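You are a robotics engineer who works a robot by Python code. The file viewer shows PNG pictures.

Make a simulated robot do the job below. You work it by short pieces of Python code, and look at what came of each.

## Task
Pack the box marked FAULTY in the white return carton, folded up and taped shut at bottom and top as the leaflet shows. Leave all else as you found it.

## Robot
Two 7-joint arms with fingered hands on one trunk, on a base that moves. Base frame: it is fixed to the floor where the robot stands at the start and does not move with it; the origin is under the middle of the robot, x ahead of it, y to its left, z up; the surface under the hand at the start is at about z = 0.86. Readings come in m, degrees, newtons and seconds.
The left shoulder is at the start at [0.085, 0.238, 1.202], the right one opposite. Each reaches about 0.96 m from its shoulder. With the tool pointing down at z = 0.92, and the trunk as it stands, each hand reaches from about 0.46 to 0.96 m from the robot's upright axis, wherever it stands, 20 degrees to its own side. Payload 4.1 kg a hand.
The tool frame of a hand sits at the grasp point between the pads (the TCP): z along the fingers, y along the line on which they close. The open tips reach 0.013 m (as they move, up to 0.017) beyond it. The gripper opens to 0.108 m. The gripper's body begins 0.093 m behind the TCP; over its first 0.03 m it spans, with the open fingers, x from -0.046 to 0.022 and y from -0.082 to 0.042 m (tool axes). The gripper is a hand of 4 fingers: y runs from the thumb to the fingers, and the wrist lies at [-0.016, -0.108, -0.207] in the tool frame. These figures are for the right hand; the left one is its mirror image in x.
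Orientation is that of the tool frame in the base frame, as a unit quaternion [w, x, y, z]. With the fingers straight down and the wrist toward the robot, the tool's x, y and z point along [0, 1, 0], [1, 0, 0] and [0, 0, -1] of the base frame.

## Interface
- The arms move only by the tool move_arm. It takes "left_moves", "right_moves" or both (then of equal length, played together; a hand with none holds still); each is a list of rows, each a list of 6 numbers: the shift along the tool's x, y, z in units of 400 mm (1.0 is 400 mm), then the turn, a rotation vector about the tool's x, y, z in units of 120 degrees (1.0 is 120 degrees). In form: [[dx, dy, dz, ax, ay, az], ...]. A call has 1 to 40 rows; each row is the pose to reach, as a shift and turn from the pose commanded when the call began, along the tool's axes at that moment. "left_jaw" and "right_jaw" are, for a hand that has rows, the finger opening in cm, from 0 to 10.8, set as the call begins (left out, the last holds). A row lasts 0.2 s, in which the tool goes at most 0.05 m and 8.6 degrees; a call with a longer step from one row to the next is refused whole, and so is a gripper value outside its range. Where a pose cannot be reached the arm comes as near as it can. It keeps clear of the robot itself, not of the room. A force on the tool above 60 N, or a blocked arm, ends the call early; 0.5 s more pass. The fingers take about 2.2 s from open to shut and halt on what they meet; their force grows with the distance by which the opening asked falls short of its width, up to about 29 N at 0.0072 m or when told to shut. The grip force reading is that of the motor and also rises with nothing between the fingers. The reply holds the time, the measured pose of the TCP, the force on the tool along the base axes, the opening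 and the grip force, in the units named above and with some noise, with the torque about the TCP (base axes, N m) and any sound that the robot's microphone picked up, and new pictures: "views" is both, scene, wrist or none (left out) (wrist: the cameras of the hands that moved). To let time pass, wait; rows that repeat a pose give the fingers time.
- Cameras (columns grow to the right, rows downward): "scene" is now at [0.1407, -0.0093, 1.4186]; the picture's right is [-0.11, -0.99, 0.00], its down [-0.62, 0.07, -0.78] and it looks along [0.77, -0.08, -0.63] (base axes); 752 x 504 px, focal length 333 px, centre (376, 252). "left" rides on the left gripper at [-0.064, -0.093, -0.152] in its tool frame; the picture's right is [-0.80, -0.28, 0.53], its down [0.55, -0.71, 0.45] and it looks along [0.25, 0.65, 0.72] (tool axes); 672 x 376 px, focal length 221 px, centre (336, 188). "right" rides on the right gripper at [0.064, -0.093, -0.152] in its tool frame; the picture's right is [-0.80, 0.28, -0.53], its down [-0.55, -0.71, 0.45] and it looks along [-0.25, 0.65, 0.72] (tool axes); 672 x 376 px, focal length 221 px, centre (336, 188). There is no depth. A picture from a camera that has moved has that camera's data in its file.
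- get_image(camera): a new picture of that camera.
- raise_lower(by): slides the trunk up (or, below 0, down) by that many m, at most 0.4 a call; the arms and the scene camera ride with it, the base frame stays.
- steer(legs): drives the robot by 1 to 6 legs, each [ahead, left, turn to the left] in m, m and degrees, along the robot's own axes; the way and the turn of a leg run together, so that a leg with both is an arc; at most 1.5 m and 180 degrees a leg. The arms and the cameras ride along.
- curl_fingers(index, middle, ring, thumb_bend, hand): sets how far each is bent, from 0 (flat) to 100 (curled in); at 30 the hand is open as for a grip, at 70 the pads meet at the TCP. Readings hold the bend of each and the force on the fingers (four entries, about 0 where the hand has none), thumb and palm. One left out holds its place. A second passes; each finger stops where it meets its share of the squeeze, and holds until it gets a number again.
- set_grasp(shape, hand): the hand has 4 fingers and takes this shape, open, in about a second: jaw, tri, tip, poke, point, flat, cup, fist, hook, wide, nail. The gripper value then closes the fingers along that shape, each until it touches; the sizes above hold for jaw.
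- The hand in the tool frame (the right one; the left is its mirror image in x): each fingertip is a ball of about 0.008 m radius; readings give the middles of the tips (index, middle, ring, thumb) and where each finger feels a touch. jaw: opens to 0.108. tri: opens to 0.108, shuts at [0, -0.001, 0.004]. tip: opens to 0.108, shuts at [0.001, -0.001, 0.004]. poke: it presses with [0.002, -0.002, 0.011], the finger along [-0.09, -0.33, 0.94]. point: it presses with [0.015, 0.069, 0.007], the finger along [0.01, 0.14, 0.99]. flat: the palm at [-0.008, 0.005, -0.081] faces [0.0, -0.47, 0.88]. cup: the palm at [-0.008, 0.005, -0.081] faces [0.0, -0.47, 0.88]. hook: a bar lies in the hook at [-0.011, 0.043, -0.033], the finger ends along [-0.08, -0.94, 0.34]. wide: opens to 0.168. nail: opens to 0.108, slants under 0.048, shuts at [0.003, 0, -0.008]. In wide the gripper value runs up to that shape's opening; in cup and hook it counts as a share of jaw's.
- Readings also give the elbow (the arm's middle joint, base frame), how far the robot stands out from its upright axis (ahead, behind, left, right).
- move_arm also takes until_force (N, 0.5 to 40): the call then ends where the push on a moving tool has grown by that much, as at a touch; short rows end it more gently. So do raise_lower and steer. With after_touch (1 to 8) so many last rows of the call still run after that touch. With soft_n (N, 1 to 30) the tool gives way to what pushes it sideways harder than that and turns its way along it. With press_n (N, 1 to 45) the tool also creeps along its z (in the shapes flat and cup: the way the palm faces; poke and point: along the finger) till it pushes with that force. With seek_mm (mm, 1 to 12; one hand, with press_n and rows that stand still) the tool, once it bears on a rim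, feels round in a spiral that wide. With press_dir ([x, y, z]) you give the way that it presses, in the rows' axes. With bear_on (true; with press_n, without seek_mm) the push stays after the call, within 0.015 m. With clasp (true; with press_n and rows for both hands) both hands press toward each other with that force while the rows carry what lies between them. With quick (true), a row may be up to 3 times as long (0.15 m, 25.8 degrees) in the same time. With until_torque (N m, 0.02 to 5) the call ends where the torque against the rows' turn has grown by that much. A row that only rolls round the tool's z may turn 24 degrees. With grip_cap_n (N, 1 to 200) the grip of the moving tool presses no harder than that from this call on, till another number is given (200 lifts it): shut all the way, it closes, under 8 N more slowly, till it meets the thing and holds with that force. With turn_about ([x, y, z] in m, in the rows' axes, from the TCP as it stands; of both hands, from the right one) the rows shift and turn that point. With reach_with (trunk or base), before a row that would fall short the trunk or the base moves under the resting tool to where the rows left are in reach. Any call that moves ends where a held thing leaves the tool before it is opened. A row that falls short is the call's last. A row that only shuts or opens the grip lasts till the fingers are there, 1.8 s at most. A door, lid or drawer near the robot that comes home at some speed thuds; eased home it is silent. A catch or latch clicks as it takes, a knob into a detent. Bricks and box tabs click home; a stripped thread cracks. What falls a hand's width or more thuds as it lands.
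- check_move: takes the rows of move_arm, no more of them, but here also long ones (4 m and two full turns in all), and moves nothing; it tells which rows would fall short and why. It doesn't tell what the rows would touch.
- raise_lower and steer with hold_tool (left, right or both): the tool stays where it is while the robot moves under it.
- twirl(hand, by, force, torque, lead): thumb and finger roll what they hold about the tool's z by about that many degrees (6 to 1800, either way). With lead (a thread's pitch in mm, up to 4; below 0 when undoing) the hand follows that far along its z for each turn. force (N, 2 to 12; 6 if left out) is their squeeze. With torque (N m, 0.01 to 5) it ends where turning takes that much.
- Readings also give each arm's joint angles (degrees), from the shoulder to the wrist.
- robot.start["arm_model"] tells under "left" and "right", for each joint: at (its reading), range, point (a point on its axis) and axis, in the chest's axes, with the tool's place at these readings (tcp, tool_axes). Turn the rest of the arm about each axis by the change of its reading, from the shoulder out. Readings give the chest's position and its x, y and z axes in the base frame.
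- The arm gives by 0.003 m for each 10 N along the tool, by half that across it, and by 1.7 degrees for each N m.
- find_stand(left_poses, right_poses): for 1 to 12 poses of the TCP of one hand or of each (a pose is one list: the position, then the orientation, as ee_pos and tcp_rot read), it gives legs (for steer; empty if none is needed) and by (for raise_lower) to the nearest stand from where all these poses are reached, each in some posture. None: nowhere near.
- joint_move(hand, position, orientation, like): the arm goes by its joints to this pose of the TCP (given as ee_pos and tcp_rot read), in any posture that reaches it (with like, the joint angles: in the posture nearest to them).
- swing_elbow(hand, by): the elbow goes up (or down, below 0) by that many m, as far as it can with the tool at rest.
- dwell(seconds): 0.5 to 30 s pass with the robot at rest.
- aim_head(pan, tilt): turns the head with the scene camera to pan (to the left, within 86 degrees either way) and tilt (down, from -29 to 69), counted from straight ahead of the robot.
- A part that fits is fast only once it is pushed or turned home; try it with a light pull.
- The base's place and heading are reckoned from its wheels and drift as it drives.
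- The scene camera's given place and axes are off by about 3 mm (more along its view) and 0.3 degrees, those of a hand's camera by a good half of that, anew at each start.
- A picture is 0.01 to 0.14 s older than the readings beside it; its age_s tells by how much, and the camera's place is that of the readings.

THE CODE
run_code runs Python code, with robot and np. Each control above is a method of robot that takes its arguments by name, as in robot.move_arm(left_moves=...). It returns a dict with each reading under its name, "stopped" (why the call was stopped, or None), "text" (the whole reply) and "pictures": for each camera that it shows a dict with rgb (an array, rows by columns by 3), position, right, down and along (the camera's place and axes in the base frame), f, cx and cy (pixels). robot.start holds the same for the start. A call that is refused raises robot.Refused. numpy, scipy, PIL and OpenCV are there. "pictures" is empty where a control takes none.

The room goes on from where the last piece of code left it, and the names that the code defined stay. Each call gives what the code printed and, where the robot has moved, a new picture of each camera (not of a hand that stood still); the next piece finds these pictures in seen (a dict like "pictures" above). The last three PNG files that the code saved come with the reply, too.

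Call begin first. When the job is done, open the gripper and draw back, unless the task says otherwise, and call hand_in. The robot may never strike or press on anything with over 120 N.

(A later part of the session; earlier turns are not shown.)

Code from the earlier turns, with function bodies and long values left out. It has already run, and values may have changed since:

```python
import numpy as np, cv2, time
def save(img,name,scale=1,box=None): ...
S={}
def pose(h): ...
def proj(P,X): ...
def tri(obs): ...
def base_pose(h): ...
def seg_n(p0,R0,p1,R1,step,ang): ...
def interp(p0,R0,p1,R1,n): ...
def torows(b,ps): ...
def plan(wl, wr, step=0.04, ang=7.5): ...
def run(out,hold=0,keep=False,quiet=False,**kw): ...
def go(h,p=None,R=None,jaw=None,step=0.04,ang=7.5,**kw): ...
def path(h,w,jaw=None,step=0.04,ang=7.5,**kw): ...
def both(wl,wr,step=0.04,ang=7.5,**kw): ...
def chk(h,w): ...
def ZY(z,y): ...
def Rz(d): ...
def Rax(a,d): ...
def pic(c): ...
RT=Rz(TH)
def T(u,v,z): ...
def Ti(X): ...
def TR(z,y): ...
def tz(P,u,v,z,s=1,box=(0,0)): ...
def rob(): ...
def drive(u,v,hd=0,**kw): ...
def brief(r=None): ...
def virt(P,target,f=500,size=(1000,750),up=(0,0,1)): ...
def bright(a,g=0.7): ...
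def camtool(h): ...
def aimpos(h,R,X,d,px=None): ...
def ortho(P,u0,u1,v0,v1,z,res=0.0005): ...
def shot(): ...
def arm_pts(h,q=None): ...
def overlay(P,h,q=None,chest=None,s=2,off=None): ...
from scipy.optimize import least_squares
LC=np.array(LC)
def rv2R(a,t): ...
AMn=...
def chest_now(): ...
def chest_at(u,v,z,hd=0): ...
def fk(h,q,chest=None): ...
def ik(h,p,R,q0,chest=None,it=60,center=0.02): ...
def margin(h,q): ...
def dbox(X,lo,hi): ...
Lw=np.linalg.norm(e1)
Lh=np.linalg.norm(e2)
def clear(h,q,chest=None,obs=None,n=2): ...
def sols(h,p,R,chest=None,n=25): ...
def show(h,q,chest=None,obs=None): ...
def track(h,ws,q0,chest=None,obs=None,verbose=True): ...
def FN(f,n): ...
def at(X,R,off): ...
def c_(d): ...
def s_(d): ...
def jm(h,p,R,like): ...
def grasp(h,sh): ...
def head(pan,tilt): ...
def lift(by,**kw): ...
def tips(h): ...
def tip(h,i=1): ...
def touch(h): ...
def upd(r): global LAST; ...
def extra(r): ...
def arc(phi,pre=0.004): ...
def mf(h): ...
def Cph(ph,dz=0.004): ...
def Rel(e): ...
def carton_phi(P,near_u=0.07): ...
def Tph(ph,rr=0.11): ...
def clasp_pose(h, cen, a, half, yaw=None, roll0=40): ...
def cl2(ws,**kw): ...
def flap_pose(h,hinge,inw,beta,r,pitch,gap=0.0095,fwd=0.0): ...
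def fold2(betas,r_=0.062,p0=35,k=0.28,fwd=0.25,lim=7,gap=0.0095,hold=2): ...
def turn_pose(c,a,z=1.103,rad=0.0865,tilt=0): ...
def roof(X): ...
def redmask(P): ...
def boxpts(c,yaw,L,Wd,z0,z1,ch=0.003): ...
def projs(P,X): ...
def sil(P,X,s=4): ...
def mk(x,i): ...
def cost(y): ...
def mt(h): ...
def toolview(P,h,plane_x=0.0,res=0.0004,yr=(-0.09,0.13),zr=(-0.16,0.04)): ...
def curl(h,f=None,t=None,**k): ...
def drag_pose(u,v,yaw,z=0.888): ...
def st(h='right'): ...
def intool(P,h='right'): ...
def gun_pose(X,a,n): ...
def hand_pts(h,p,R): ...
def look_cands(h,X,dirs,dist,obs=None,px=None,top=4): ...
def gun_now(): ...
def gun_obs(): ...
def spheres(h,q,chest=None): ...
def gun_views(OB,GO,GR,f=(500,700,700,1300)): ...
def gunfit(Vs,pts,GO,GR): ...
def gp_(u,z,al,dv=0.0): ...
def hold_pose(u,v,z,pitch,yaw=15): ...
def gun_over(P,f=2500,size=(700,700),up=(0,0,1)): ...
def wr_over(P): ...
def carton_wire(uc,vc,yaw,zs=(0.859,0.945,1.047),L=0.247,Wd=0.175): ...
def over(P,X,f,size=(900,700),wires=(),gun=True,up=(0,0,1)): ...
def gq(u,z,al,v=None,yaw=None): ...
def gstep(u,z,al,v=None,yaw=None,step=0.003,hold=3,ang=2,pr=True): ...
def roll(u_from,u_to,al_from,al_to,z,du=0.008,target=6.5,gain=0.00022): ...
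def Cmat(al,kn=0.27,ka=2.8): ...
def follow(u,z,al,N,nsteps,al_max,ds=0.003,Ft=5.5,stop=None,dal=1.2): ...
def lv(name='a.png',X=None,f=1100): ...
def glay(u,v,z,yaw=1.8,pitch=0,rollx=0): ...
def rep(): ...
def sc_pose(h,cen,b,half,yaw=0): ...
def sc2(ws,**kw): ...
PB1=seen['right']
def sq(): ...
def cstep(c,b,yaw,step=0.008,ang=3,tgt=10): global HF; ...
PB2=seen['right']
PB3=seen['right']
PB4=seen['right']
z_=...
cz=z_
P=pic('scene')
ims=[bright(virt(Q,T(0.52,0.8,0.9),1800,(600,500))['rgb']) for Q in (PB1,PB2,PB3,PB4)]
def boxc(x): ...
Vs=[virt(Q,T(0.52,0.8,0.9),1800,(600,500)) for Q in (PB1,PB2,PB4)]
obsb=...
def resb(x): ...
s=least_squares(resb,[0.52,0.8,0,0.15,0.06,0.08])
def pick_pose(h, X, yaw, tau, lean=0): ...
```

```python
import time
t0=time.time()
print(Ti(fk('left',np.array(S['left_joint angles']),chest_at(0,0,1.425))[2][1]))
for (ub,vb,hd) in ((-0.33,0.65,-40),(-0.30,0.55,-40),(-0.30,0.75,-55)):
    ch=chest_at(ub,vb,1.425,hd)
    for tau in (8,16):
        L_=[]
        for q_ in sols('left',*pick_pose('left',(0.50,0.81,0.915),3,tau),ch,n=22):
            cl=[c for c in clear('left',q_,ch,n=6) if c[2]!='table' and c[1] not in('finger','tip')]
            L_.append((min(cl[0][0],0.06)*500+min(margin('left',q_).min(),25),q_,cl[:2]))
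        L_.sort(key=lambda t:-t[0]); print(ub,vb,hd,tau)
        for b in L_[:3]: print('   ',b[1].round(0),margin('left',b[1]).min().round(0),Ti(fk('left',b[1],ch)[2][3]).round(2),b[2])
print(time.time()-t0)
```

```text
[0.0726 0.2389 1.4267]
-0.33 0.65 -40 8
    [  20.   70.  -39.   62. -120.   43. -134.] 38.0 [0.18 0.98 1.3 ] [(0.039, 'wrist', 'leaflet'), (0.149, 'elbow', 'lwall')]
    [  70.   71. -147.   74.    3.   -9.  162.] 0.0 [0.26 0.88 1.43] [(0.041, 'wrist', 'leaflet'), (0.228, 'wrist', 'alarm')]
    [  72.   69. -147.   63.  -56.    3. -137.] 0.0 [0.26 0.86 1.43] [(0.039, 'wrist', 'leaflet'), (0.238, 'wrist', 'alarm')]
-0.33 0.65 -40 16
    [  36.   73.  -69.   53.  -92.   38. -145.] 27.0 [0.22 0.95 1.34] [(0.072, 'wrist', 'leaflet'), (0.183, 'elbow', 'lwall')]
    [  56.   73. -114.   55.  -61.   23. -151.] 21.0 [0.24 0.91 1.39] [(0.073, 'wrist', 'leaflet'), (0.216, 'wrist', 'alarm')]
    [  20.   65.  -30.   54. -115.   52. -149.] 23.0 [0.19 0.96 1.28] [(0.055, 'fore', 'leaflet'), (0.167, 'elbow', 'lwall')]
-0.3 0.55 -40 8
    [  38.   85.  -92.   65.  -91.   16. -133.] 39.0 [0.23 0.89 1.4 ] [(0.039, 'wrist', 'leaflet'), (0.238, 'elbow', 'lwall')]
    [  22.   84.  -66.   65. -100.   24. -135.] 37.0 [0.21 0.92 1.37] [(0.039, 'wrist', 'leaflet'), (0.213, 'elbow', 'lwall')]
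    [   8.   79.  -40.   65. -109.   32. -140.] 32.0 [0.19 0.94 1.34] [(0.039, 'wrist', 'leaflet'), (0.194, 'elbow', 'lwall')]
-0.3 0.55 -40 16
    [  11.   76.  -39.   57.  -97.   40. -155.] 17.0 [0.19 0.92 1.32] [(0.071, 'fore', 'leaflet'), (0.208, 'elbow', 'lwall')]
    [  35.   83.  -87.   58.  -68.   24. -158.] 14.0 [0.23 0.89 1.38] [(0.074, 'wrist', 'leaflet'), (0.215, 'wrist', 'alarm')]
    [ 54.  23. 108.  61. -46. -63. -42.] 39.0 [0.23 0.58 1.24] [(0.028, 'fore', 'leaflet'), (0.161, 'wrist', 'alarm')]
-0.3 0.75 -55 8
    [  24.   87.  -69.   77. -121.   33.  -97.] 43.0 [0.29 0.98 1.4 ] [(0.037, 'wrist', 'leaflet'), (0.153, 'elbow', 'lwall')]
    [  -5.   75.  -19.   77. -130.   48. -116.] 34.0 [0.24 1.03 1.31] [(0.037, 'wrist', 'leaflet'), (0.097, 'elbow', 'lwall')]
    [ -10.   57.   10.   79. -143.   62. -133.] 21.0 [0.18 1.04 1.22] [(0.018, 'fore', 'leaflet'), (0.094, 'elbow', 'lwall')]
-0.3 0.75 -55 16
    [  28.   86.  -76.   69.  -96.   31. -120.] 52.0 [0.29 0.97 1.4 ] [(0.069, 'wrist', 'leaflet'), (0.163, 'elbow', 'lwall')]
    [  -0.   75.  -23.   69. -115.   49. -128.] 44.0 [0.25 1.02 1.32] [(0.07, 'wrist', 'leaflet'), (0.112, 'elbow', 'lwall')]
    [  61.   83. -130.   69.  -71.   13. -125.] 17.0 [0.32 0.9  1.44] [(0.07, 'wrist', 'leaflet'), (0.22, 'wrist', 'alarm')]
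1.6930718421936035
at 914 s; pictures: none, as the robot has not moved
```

```python
ch=chest_at(-0.31,0.70,1.425,-55)
qp,e=ik('left',*pick_pose('left',(0.50,0.81,0.915),3,13),[25,86,-72,72,-105,32,-112],ch); show('left',qp,ch)
qh=track('left',[pick_pose('left',(0.50,0.81,z_),3,13) for z_ in (1.0,1.1,1.18,1.25)]+[pick_pose('left',(0.46,0.81,1.25),3,13)],qp,ch)
ch2=chest_at(0.0,-0.40,1.35,90)
print()
for q_ in sols('left',*pick_pose('left',(0.173,0.16,0.915),90,13),ch2): show('left',q_,ch2)
print(AMn['left']['lo'],AMn['left']['hi'])
print(S['trunk travel left (down, up)'],Ti(S['chest position']))
```

```text
l [  21.   89.  -72.   69.  -96.   25. -122.] m 50.0 elb [0.27 0.94 1.4 ] wr [0.44 0.82 1.14] [(0.035, 'tip', 'table'), (0.046, 'finger', 'wall')]
l [0.501 0.804 1.004] [  22.   99.  -70.   78.  -92.   29. -123.] m 48 err 0.0 elb [0.26 0.96 1.47] (0.046, 'finger', 'wall')
l [0.501 0.804 1.104] [  23.  110.  -67.   85.  -84.   35. -129.] m 37 err 0.0 elb [0.24 0.98 1.54] (0.046, 'finger', 'wall')
l [0.501 0.804 1.184] [  26.  118.  -65.   88.  -76.   40. -135.] m 29 err 0.0 elb [0.21 0.98 1.58] (0.046, 'finger', 'wall')
l [0.501 0.804 1.254] [  30.  123.  -63.   87.  -71.   47. -140.] m 24 err 0.0 elb [0.19 0.99 1.61] (0.046, 'finger', 'wall')
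l [0.461 0.804 1.254] [  31.  128.  -66.   96.  -73.   44. -135.] m 19 err 0.0 elb [0.17 1.   1.63] (0.066, 'finger', 'wall')

l [  87.    4. -109.   84.   60.  -61.  113.] m 27.0 elb [-0.13  0.05  1.31] wr [0.16 0.1  1.14] [(0.035, 'tip', 'table'), (0.179, 'finger', 'gun')]
l [  85.    3.  -97.   61. -113.   62.  -94.] m 26.0 elb [-0.13  0.05  1.3 ] wr [0.16 0.1  1.14] [(0.035, 'tip', 'table'), (0.179, 'finger', 'gun')]
l [ 101.   -3. -124.   60.  -85.   43.  -91.] m 20.0 elb [-0.07  0.03  1.38] wr [0.16 0.1  1.14] [(0.035, 'tip', 'table'), (0.179, 'finger', 'gun')]
l [  61.    1.  -59.   66. -149.   84. -112.] m 15.0 elb [-0.16  0.01  1.17] wr [0.16 0.1  1.14] [(0.035, 'tip', 'table'), (0.179, 'finger', 'gun')]
l [ 117.  -16. -146.   84.   86.  -19.  132.] m 1.0 elb [ 0.02 -0.03  1.43] wr [0.16 0.1  1.14] [(0.035, 'tip', 'table'), (0.179, 'finger', 'gun')]
l [ 34. -23. -37.  68. -13. -90.  51.] m 0.0 elb [-0.06 -0.14  1.07] wr [0.16 0.1  1.14] [(0.035, 'tip', 'table'), (0.179, 'finger', 'gun')]
l [  33.  -23.  -15.   76.  159.   91. -151.] m 0.0 elb [-0.06 -0.14  1.07] wr [0.16 0.1  1.14] [(0.036, 'tip', 'table'), (0.179, 'finger', 'gun')]
[ -66.  -23. -147.    2. -164. -115. -172.] [170. 147. 147. 144. 164. 115. 172.]
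[-0.893, 0.047] [-0.4274  0.1593  1.3857]
at 914 s; pictures: none, as the robot has not moved
```

```python
lift(0.04)
r=drive(-0.65,0.20,0)
r=go('right',T(-0.18,-0.02,1.15),TR([0.3,0.7,-0.6],[0.8,0,0.2]) if False else None,step=0.03)
# left pose as at the final stand, carried over to the present one
pf,Rf=pick_pose('left',(0.46,0.81,1.26),3,13)
cp,cR=chest_at(-0.31,0.70,1.425,-55); (ub,vb),hb=rob(); cp2,cR2=chest_at(ub,vb,1.425,hb)
p2=cp2+cR2@cR.T@(pf-cp); R2=cR2@cR.T@Rf; print(Ti(p2))
r=jm('left',p2,R2,like=[25,126,-62,96,-78,44,-133])
P=head(50,25); save(P,'a.png',1.5)
```

```text
chest [-0.4288  0.1603  1.4256] None
robot (array([-0.6523,  0.2047]), 0.40000000000000213) None
l p [-0.1122  0.3525  1.2027] z [ 0. -1. -0.] y [ 0.71  0.   -0.71] F [-0.4 -0.1 -0.5] T [0.01 0.01 0.  ] op 0.0464 g 0.0 ff [0.1, 0.1, 0.1, 0.1, 0.0, 0.1]
r p [-0.1815 -0.0212  1.1508] z [ 0.  1. -0.] y [ 0.71 -0.   -0.71] F [0.2 0.5 0. ] T [-0.03 -0.    0.  ] op 0.0439 g 0.0 ff [0.1, 0.0, 0.0, 0.1, 0.1, 0.1]
[-0.2998  0.8986  1.2639]
l p [-0.2998  0.8978  1.2642] z [-0.12 -0.2  -0.97] y [ 0.51  0.83 -0.23] F [-0.1 -0.1 -0.4] T [-0.02 -0.04 -0.01] op 0.0464 g 0.0 ff [0.1, 0.1, 0.0, 0.1, 0.0, 0.1]
r p [-0.1804 -0.0192  1.1505] z [ 0.  1. -0.] y [ 0.7  -0.   -0.71] F [-0.1 -0.4  0.6] T [ 0.02  0.02 -0.02] op 0.0439 g 0.0 ff [0.1, 0.0, 0.1, 0.0, 0.0, 0.0]
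[31.6, 130.2, -67.0, 96.8, -70.3, 43.7, -137.8]
at 926 s; pictures: scene, right, left, a.png
```

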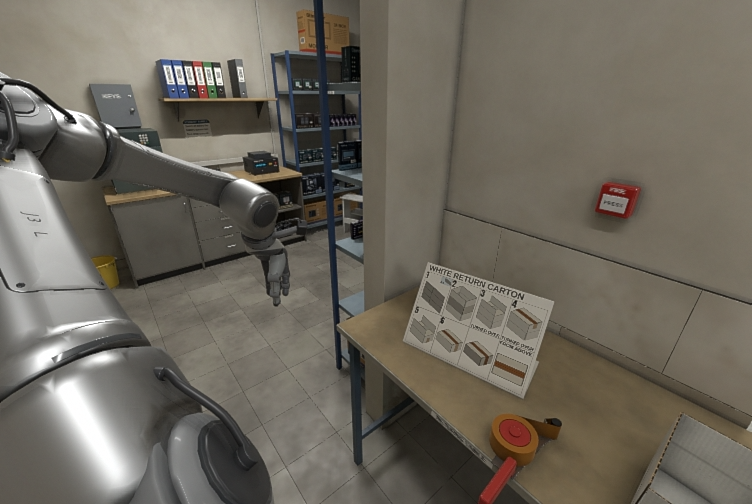

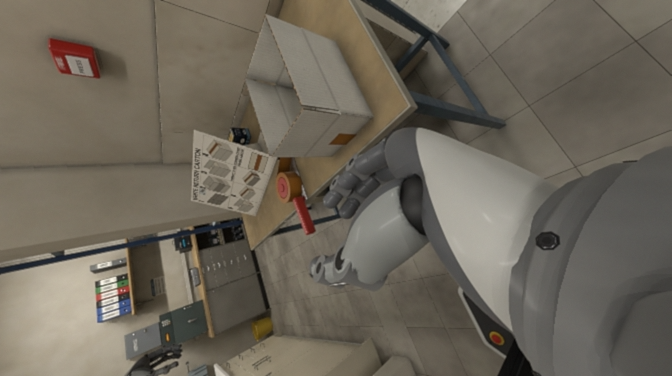

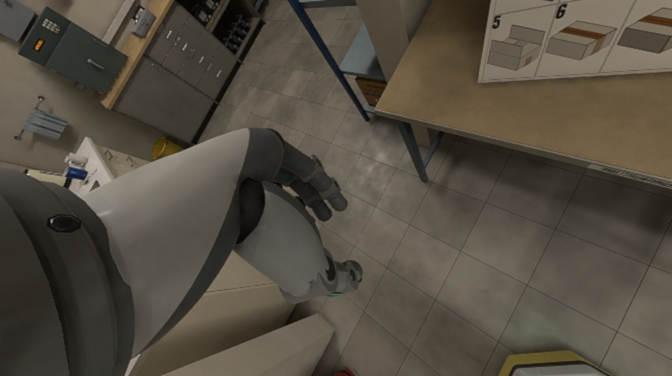

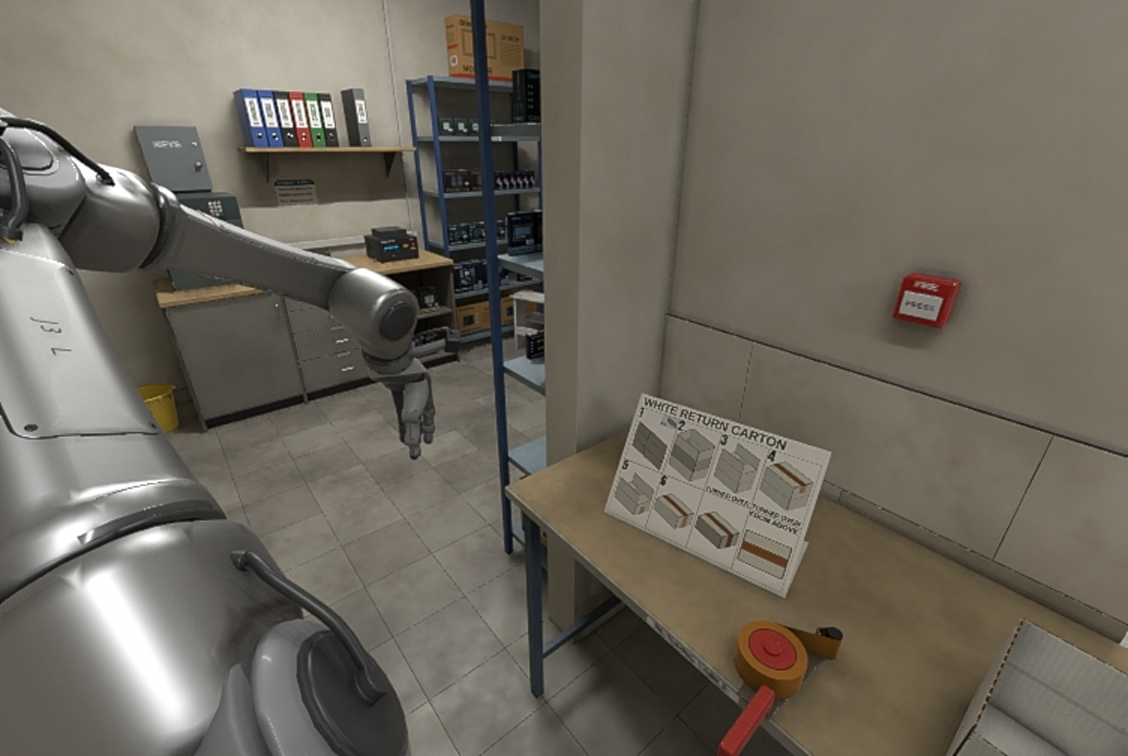

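```python
r=go('left',None,None,jaw=9.5,hold=4,quiet=True)
r=drive(-0.62,0.68,-55)
P=head(60,35)
r=drive(-0.33,0.70,-55)
print(Ti(pose('left')[0]))
P=pic('scene'); Q1=pic('left'); save(bright(Q1['rgb']),'a.png',2)
```

```text
robot (array([-0.6135,  0.6843]), -56.0) None
robot (array([-0.3291,  0.6985]), -54.900000000000006) None
[0.4403 0.8093 1.2629]
at 938 s; pictures: scene, right, left, a.png
```

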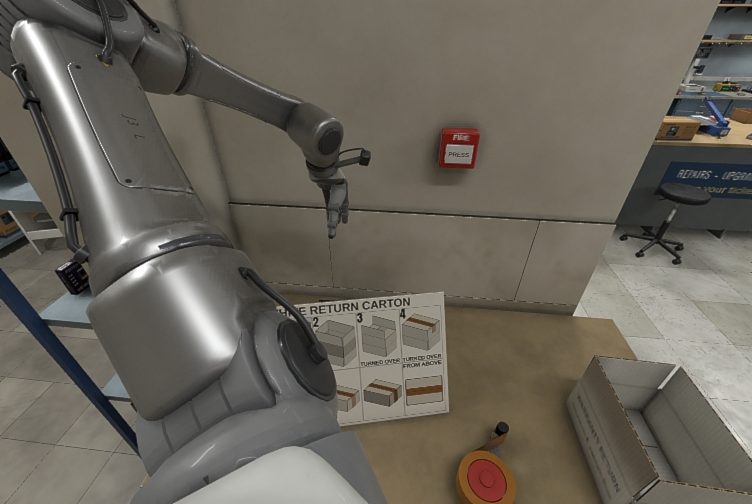

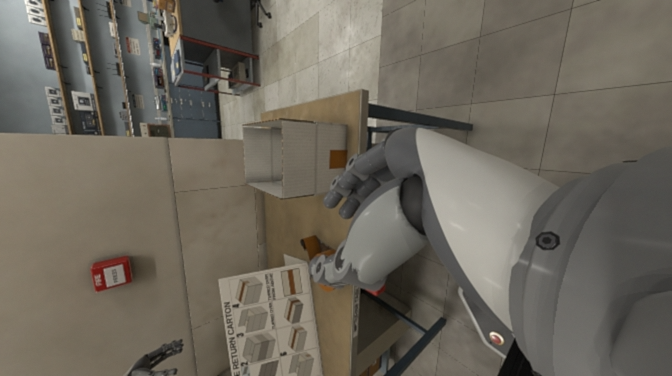

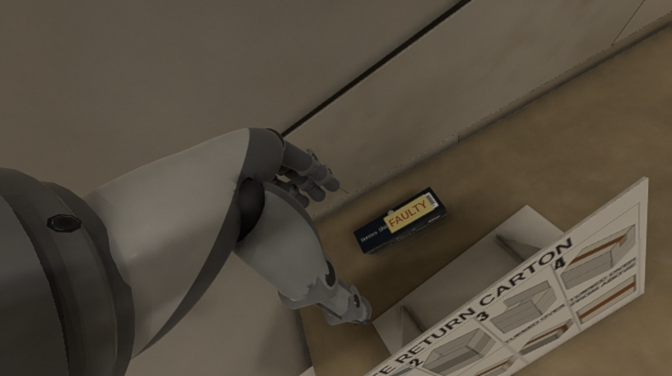

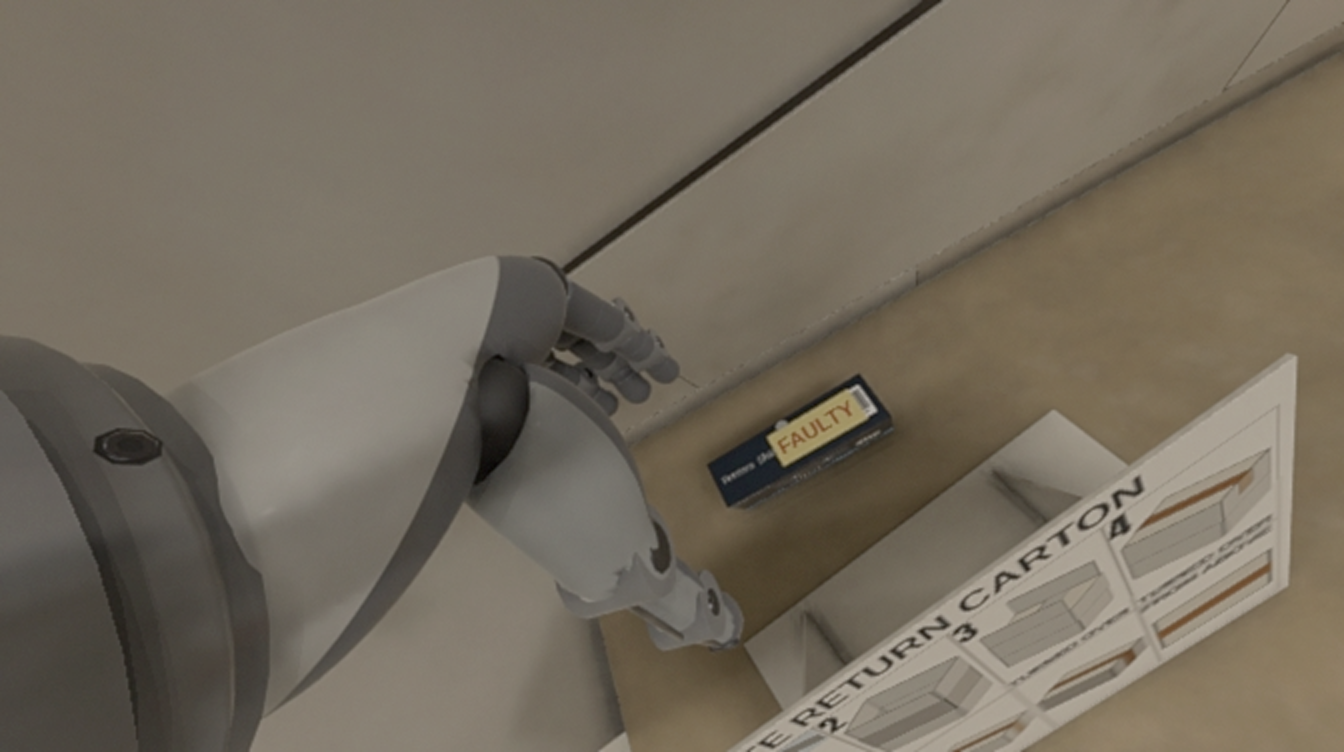

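```python
a=ortho(Q1,0.25,0.65,0.5,1.05,0.935,0.0006); b=ortho(Q1,0.25,0.65,0.5,1.05,1.131,0.0006)
save(np.vstack([a,b]),'a.png')
r=path('left',[pick_pose('left',(0.495,0.80,1.22),3,13),pick_pose('left',(0.50,0.80,1.10),3,13)],step=0.02,hold=3,keep=True)
print(S['left_joint angles']); show('left',np.array(S['left_joint angles']))
Q2=pic('left'); save(ortho(Q2,0.35,0.65,0.6,1.0,0.935,0.0004),'b.png')
```

```text
l p [0.5003 0.7922 1.1042] z [-0.23 -0.01 -0.97] y [ 0.97  0.05 -0.23] F [-0.5 -0.2  0.1] T [ 0.03 -0.03 -0.01] op 0.0951 g 0.2 ff [0.1, 0.0, 0.0, 0.0, 0.0, 0.1]
r p [-0.2462  0.1856  1.1507] z [ 0.82  0.57 -0.  ] y [ 0.4  -0.58 -0.71] F [ 0.5 -0.4  0. ] T [0.01 0.   0.01] op 0.0439 g 0.0 ff [0.0, 0.1, 0.0, 0.1, 0.0, 0.1]
  + left_mean force : [-0.13, 0.15, -0.19]
  + right_mean force : [0.19, -0.01, -0.05]
[24.5, 108.5, -66.1, 81.9, -82.2, 36.1, -132.0]
l [  24.  108.  -66.   82.  -82.   36. -132.] m 38.0 elb [0.22 0.97 1.53] wr [0.44 0.81 1.33] [(0.038, 'finger', 'wall'), (0.103, 'tip', 'leaflet')]
at 941 s; pictures: scene, left, a.png, b.png
```

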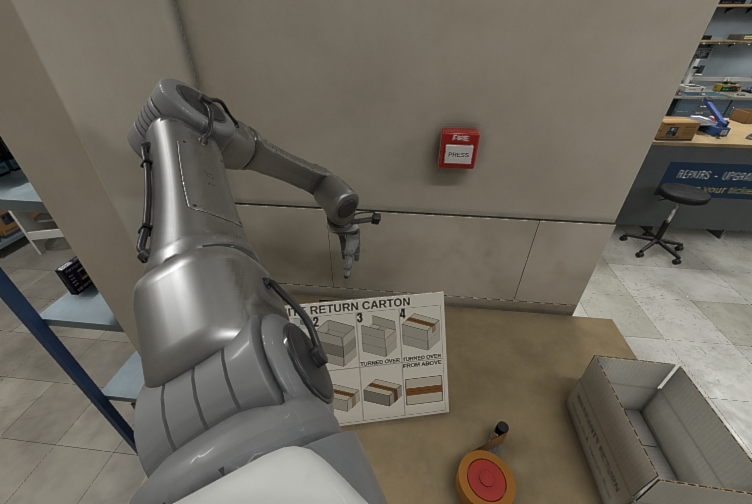

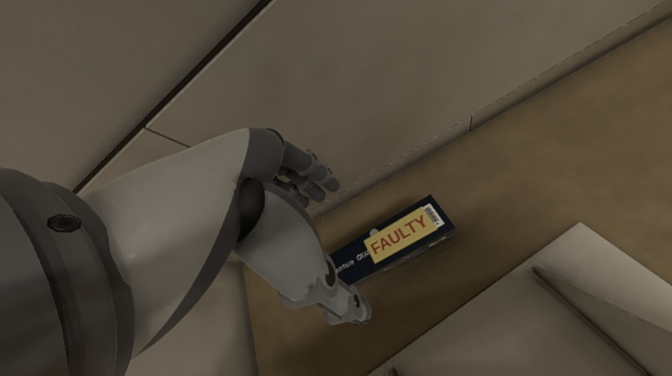

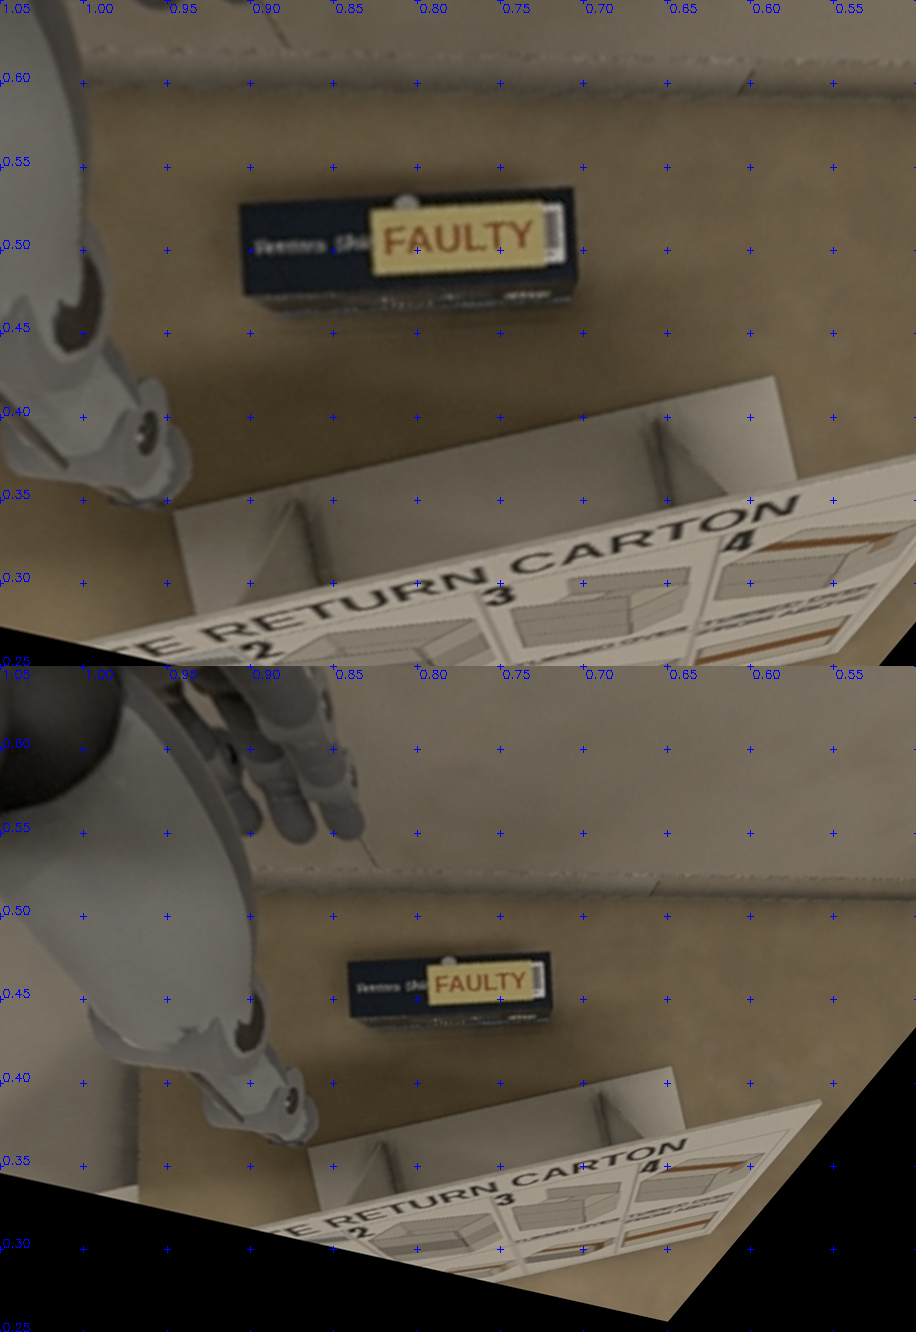

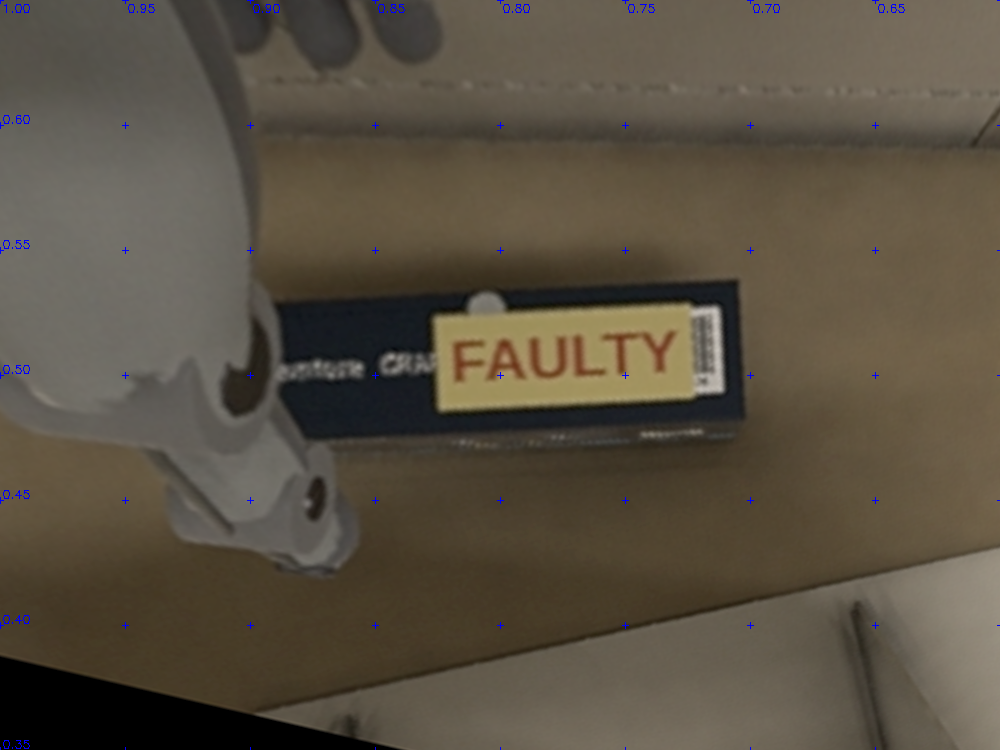

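```python
BX=(0.5055,0.804); BY=2.8
for z_ in (1.02,0.96,0.908):
    r=go('left',*pick_pose('left',(BX[0],BX[1],z_),BY,13),step=0.012,hold=3,keep=True,quiet=True,until_force=6 if z_<0.95 else None) if z_<0.95 else go('left',*pick_pose('left',(BX[0],BX[1],z_),BY,13),step=0.012,hold=3,keep=True,quiet=True)
    print(r['stopped'],mf('left'),S['left_finger forces']); show('left',np.array(S['left_joint angles']))
    if r['stopped']: break
print(tips('left'))
save(bright(pic('left')['rgb']),'a.png',2); save(bright(virt(pic('scene'),T(0.45,0.8,1.15),900,(900,700))['rgb']),'b.png')
```

```text
None [-0.04 -0.11 -0.22] [0.0, 0.1, 0.0, 0.0, 0.1, 0.1]
l [  22.  100.  -68.   75.  -86.   31. -131.] m 41.0 elb [0.24 0.96 1.47] wr [0.44 0.81 1.25] [(0.031, 'finger', 'wall'), (0.105, 'cam', 'leaflet')]
None [ 0.21  0.11 -0.02] [0.1, 0.0, 0.1, 0.1, 0.0, 0.1]
l [  21.   93.  -68.   69.  -89.   28. -130.] m 42.0 elb [0.25 0.95 1.43] wr [0.45 0.81 1.19] [(0.029, 'finger', 'wall'), (0.076, 'wrist', 'leaflet')]
None [ 0.1  -0.24 -0.28] [0.1, 0.0, 0.0, 0.0, 0.0, 0.0]
l [  20.   86.  -69.   63.  -90.   26. -131.] m 41.0 elb [0.25 0.94 1.38] wr [0.44 0.81 1.14] [(0.026, 'tip', 'table'), (0.03, 'finger', 'wall')]
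[[0.56   0.7928 0.8967]
 [0.5592 0.8105 0.8966]
 [0.5601 0.8273 0.9005]
 [0.4524 0.8031 0.923 ]]
at 948 s; pictures: scene, left, a.png, b.png
```

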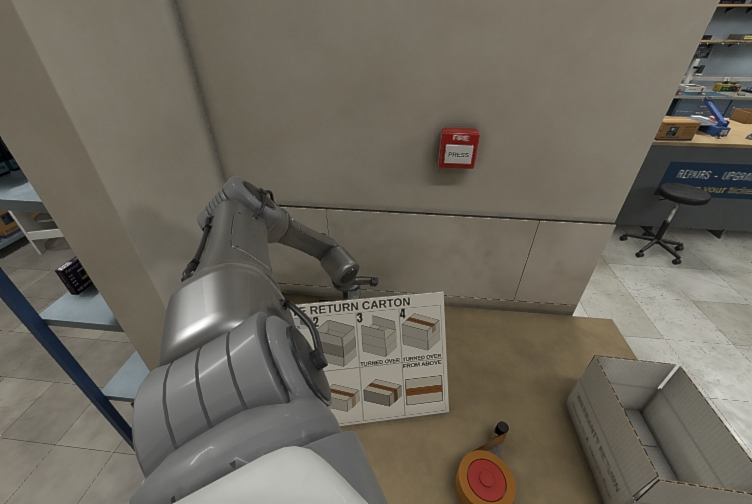

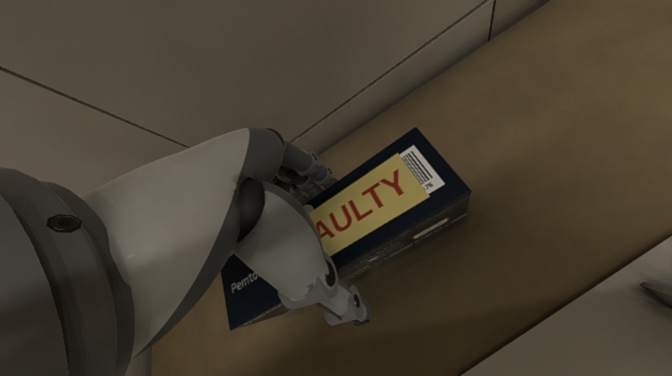

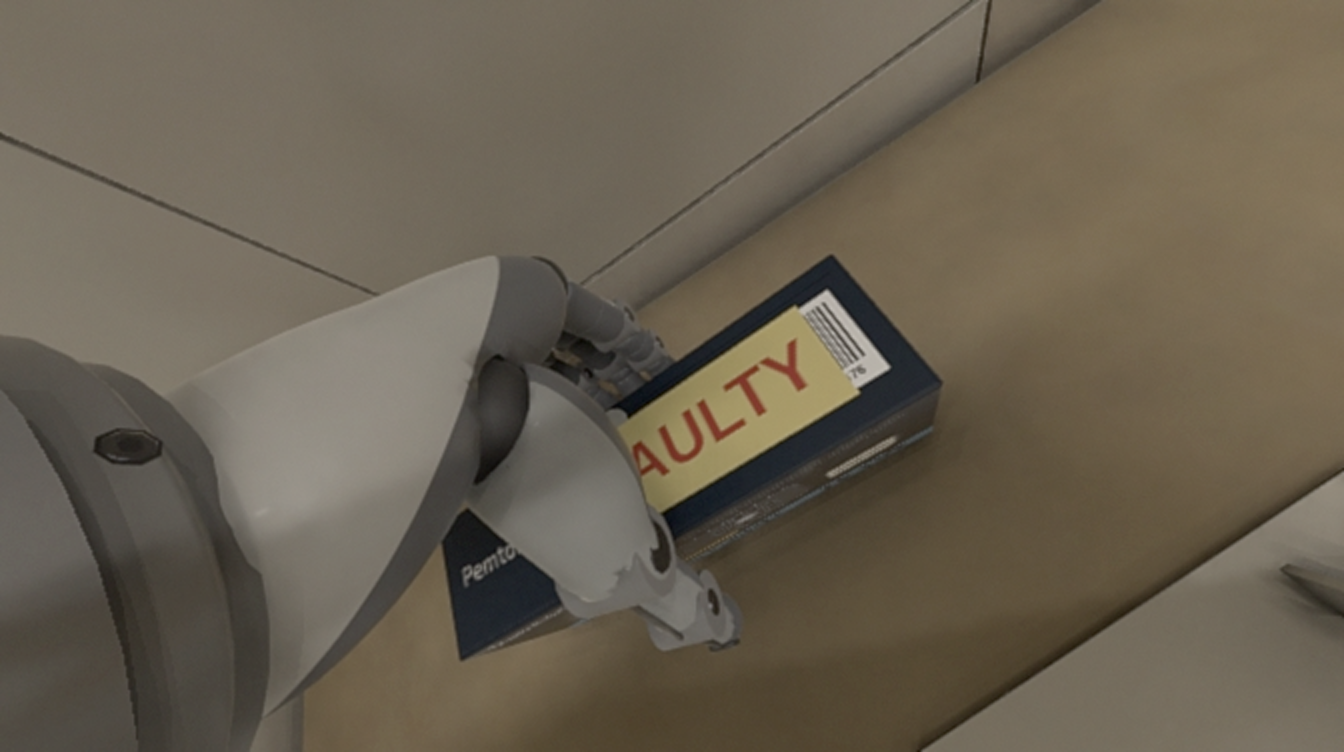

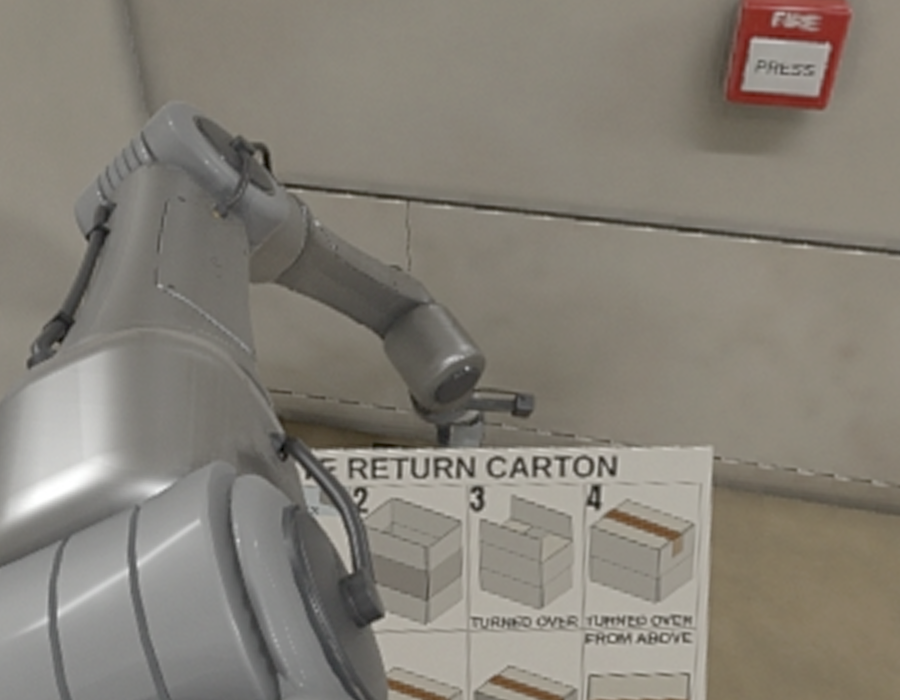

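```python
TAU=11
r=go('left',*pick_pose('left',(BX[0],BX[1],0.905),BY,TAU),step=0.004,ang=1,hold=3,keep=True,quiet=True,jaw=7.0); print(mf('left'),S['left_finger forces'])
r=go('left',None,None,jaw=0,hold=8,keep=True,grip_cap_n=24); print(tips('left'),mf('left'),mt('left'))
Q3=pic('left')
r=go('left',*pick_pose('left',(BX[0],BX[1],0.93),BY,TAU),step=0.004,hold=4,keep=True); print(mf('left'),mt('left'))
Q4=pic('left'); save(np.vstack([bright(Q3['rgb']),bright(Q4['rgb'])]),'a.png',1.5)
```

```text
[ 0.08  0.12 -0.32] [0.1, 0.1, 0.1, 0.0, 0.1, 0.0]
l p [0.5064 0.7992 0.9088] z [-0.19 -0.01 -0.98] y [ 0.98  0.05 -0.19] F [0.6 0.9 0.7] T [ 0.01 -0.12  0.01] op 0.0486 g 23.9 ff [12.7, 7.1, 3.2, 0.1, 22.7, 0.0]
r p [-0.2458  0.1857  1.1507] z [ 0.82  0.57 -0.  ] y [ 0.4  -0.58 -0.71] F [ 0.2  0.6 -0.4] T [-0.02  0.01  0.  ] op 0.0439 g 0.1 ff [0.0, 0.1, 0.0, 0.0, 0.0, 0.0]
  + left_mean force : [0.67, 0.29, -0.02]
  touch l [[0.535, 0.791, 0.899], [0.534, 0.809, 0.898], [0.532, 0.827, 0.903], [0.478, 0.801, 0.912]]
  + right_mean force : [-0.02, -0.13, -0.07]
[[0.5389 0.7919 0.8983]
 [0.5387 0.8098 0.8982]
 [0.5379 0.8282 0.9025]
 [0.4738 0.8009 0.9118]] [ 0.5   0.53 -0.02] [ 0.007 -0.117  0.01 ]
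l p [0.5073 0.798  0.9344] z [-0.19 -0.01 -0.98] y [ 0.98  0.05 -0.19] F [ 0.2 -0.6 -4.6] T [-0.03  0.02  0.01] op 0.0482 g 23.8 ff [12.3, 6.8, 3.1, 0.1, 22.1, 0.1]
r p [-0.2444  0.1864  1.1502] z [ 0.82  0.57 -0.  ] y [ 0.4  -0.58 -0.71] F [ 0.5  0.1 -1.2] T [ 0.02 -0.01  0.01] op 0.0439 g 0.1 ff [0.0, 0.0, 0.0, 0.0, 0.0, 0.0]
  + left_mean force : [-0.01, -0.11, -3.73]
  touch l [[0.535, 0.79, 0.924], [0.534, 0.808, 0.924], [0.534, 0.827, 0.929], [0.479, 0.799, 0.938]]
  + right_mean force : [0.19, -0.39, -0.03]
[ 0.03 -0.1  -3.73] [-0.03  0.02  0.01]
at 955 s; pictures: scene, left, a.png
```

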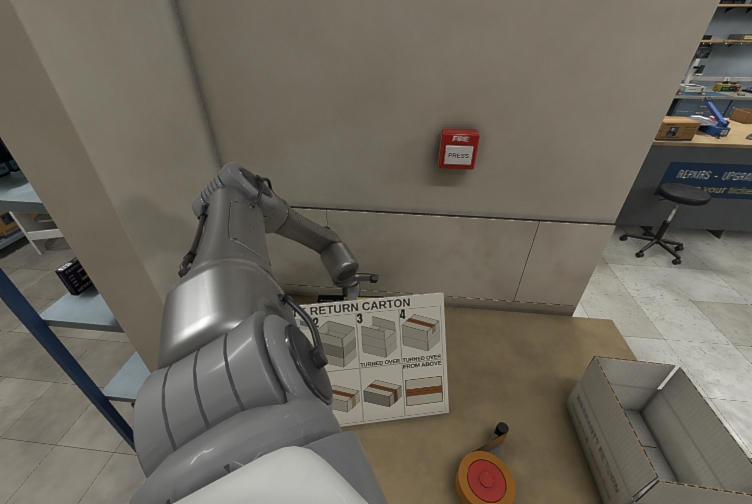

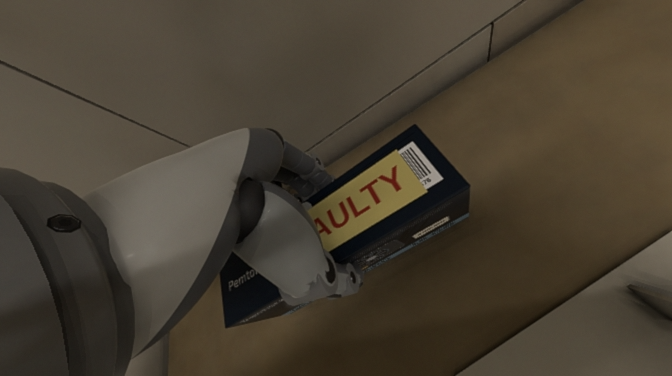

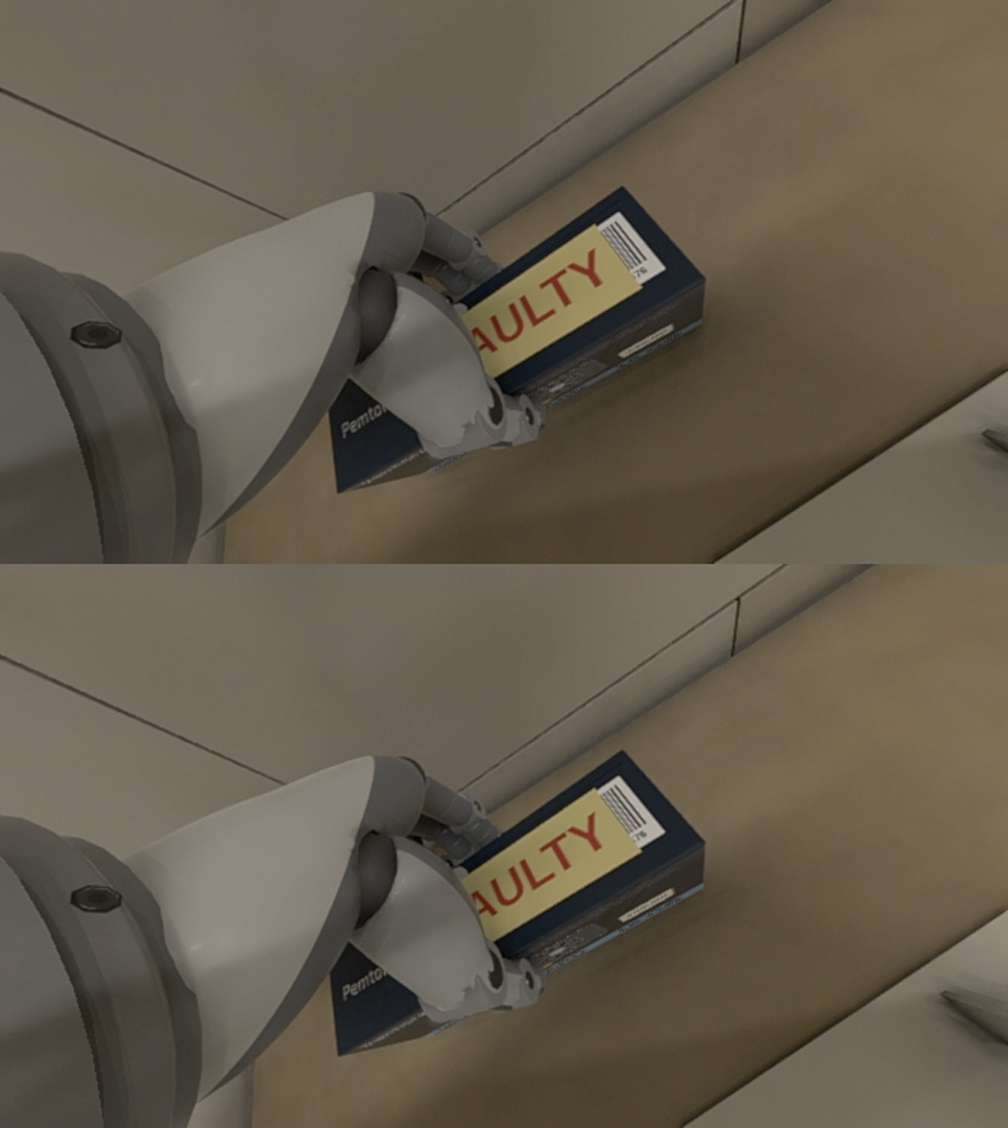

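```python
for z_,u_ in ((1.03,BX[0]),(1.15,BX[0]),(1.27,0.47)):
    r=go('left',*pick_pose('left',(u_,BX[1],z_),BY,TAU),step=0.015,hold=2,keep=True,quiet=True)
    print(r['stopped'],mf('left'),S['left_finger forces']); show('left',np.array(S['left_joint angles']))
    if r['stopped']: break
print(Ti(pose('left')[0]))
if not r['stopped']:
    r=drive(-0.72,0.55,-55)
P=head(10,35); save(P,'a.png',1.5)
```

```text
None [-0.11  0.02 -3.45] [12.4, 7.1, 3.1, 0.0, 22.3, 0.0]
l [  24.  101.  -69.   78.  -91.   30. -125.] m 46.0 elb [0.24 0.96 1.49] wr [0.44 0.81 1.26] [(0.043, 'finger', 'wall'), (0.103, 'cam', 'leaflet')]
None [ 0.14  0.03 -3.38] [12.2, 7.0, 3.1, 0.0, 22.2, 0.0]
l [  26.  113.  -65.   84.  -81.   38. -133.] m 34.0 elb [0.21 0.98 1.56] wr [0.44 0.81 1.38] [(0.042, 'finger', 'wall'), (0.134, 'cam', 'alarm')]
None [-0.25 -0.16 -3.04] [11.6, 6.7, 3.6, 0.0, 21.8, 0.1]
l [  32.  127.  -63.   92.  -73.   46. -138.] m 20.0 elb [0.15 0.99 1.63] wr [0.4  0.81 1.5 ] [(0.077, 'finger', 'wall'), (0.138, 'elbow', 'lwall')]
[0.4719 0.7964 1.2741]
robot (array([-0.7186,  0.5498]), -55.0) None
at 967 s; pictures: scene, right, left, a.png
```

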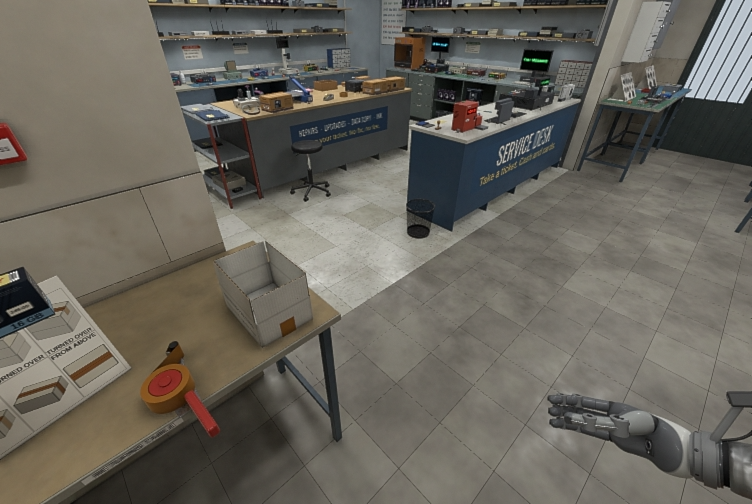

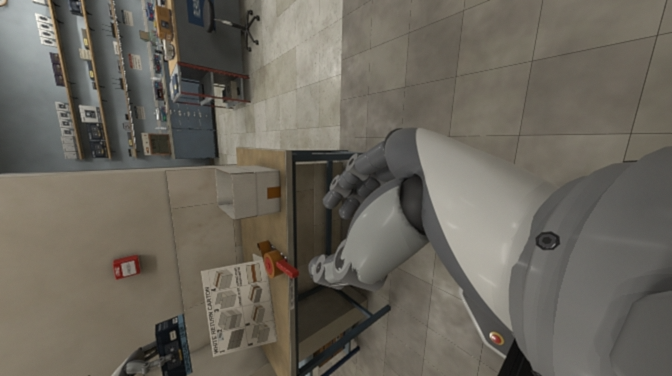

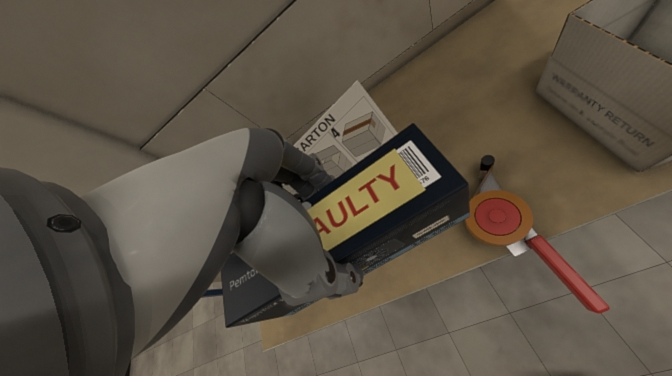

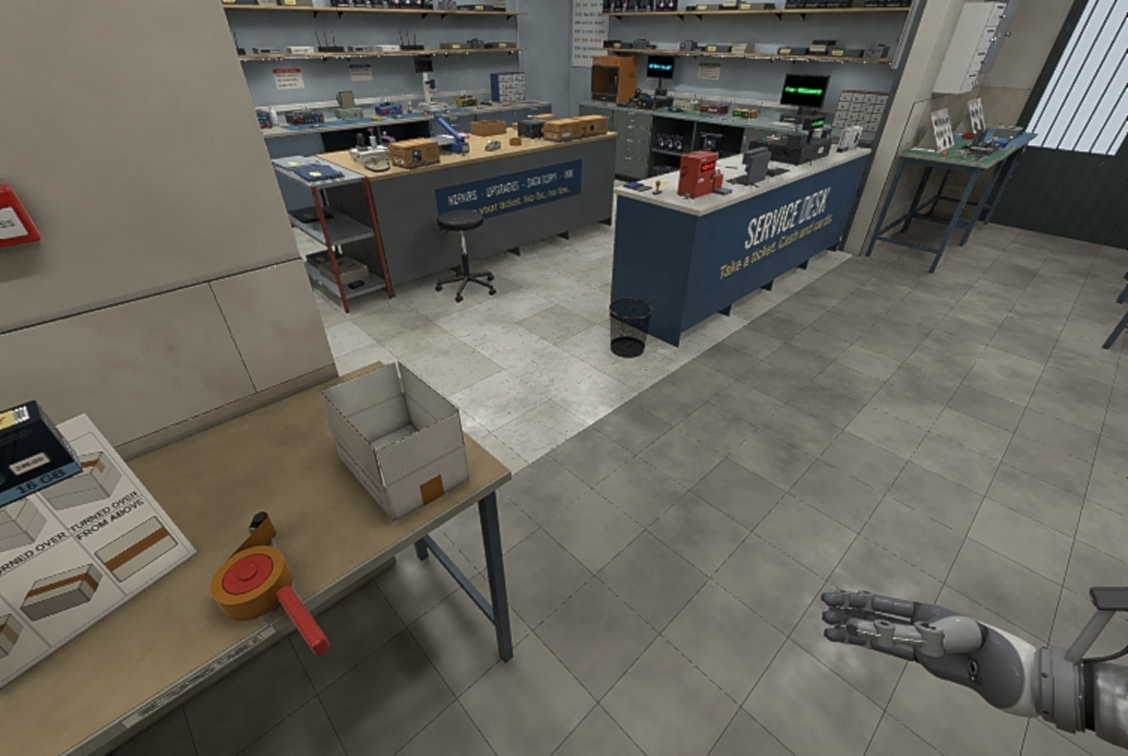

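```python
def rel(a,l,z):
    (ub,vb),hb=rob(); return np.array([ub,vb,0])+Rz(hb)@np.array([a,l,0])+[0,0,z]
hb=rob()[1]
ws=[pick_pose('left',rel(0.52,0.45,1.23),hb+30,TAU),pick_pose('left',rel(0.60,0.12,1.20),hb,TAU)]
q=track('left',ws,S['left_joint angles'])
for zc in (1.425,1.33):
  ch2=chest_at(0.24,-0.47,zc,90)
  q2=track('left',[pick_pose('left',(0.173,0.16,z_),90,TAU) for z_ in (1.15,1.0,0.915)],q,ch2)
```

```text
l [-0.053  0.376  1.234] [  45.   93.  -41.  108. -105.   77. -119.] m 21 err 0.0 elb [-0.12  0.75  1.48] (0.265, 'finger', 'leaflet')
l [-0.281  0.123  1.204] [  80.   53.  -70.  101. -112.   79. -114.] m 31 err 0.0 elb [-0.12  0.46  1.45] (0.301, 'tip', 'gun')
l [0.179 0.161 1.154] [  81.   43.  -77.   90. -114.   73. -112.] m 38 err 0.0 elb [-0.14 -0.03  1.44] (0.271, 'tip', 'table')
l [0.179 0.161 1.004] [  75.   36.  -89.   82. -122.   59. -107.] m 42 err 0.0 elb [-0.11 -0.02  1.38] (0.121, 'tip', 'table')
l [0.179 0.161 0.919] [  70.   30.  -93.   72. -126.   51. -105.] m 38 err 0.0 elb [-0.08 -0.03  1.33] (0.036, 'tip', 'table')
l [0.179 0.161 1.154] [  88.   46.  -74.   91. -106.   79. -115.] m 36 err 0.0 elb [-0.14 -0.03  1.4 ] (0.242, 'tip', 'table')
l [0.179 0.161 1.004] [  82.   41.  -86.   88. -115.   65. -108.] m 39 err 0.0 elb [-0.13 -0.02  1.34] (0.121, 'tip', 'table')
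l [0.179 0.161 0.919] [  77.   36.  -91.   82. -120.   58. -105.] m 44 err 0.0 elb [-0.11 -0.02  1.3 ] (0.036, 'tip', 'table')
at 967 s; pictures: none, as the robot has not moved
```

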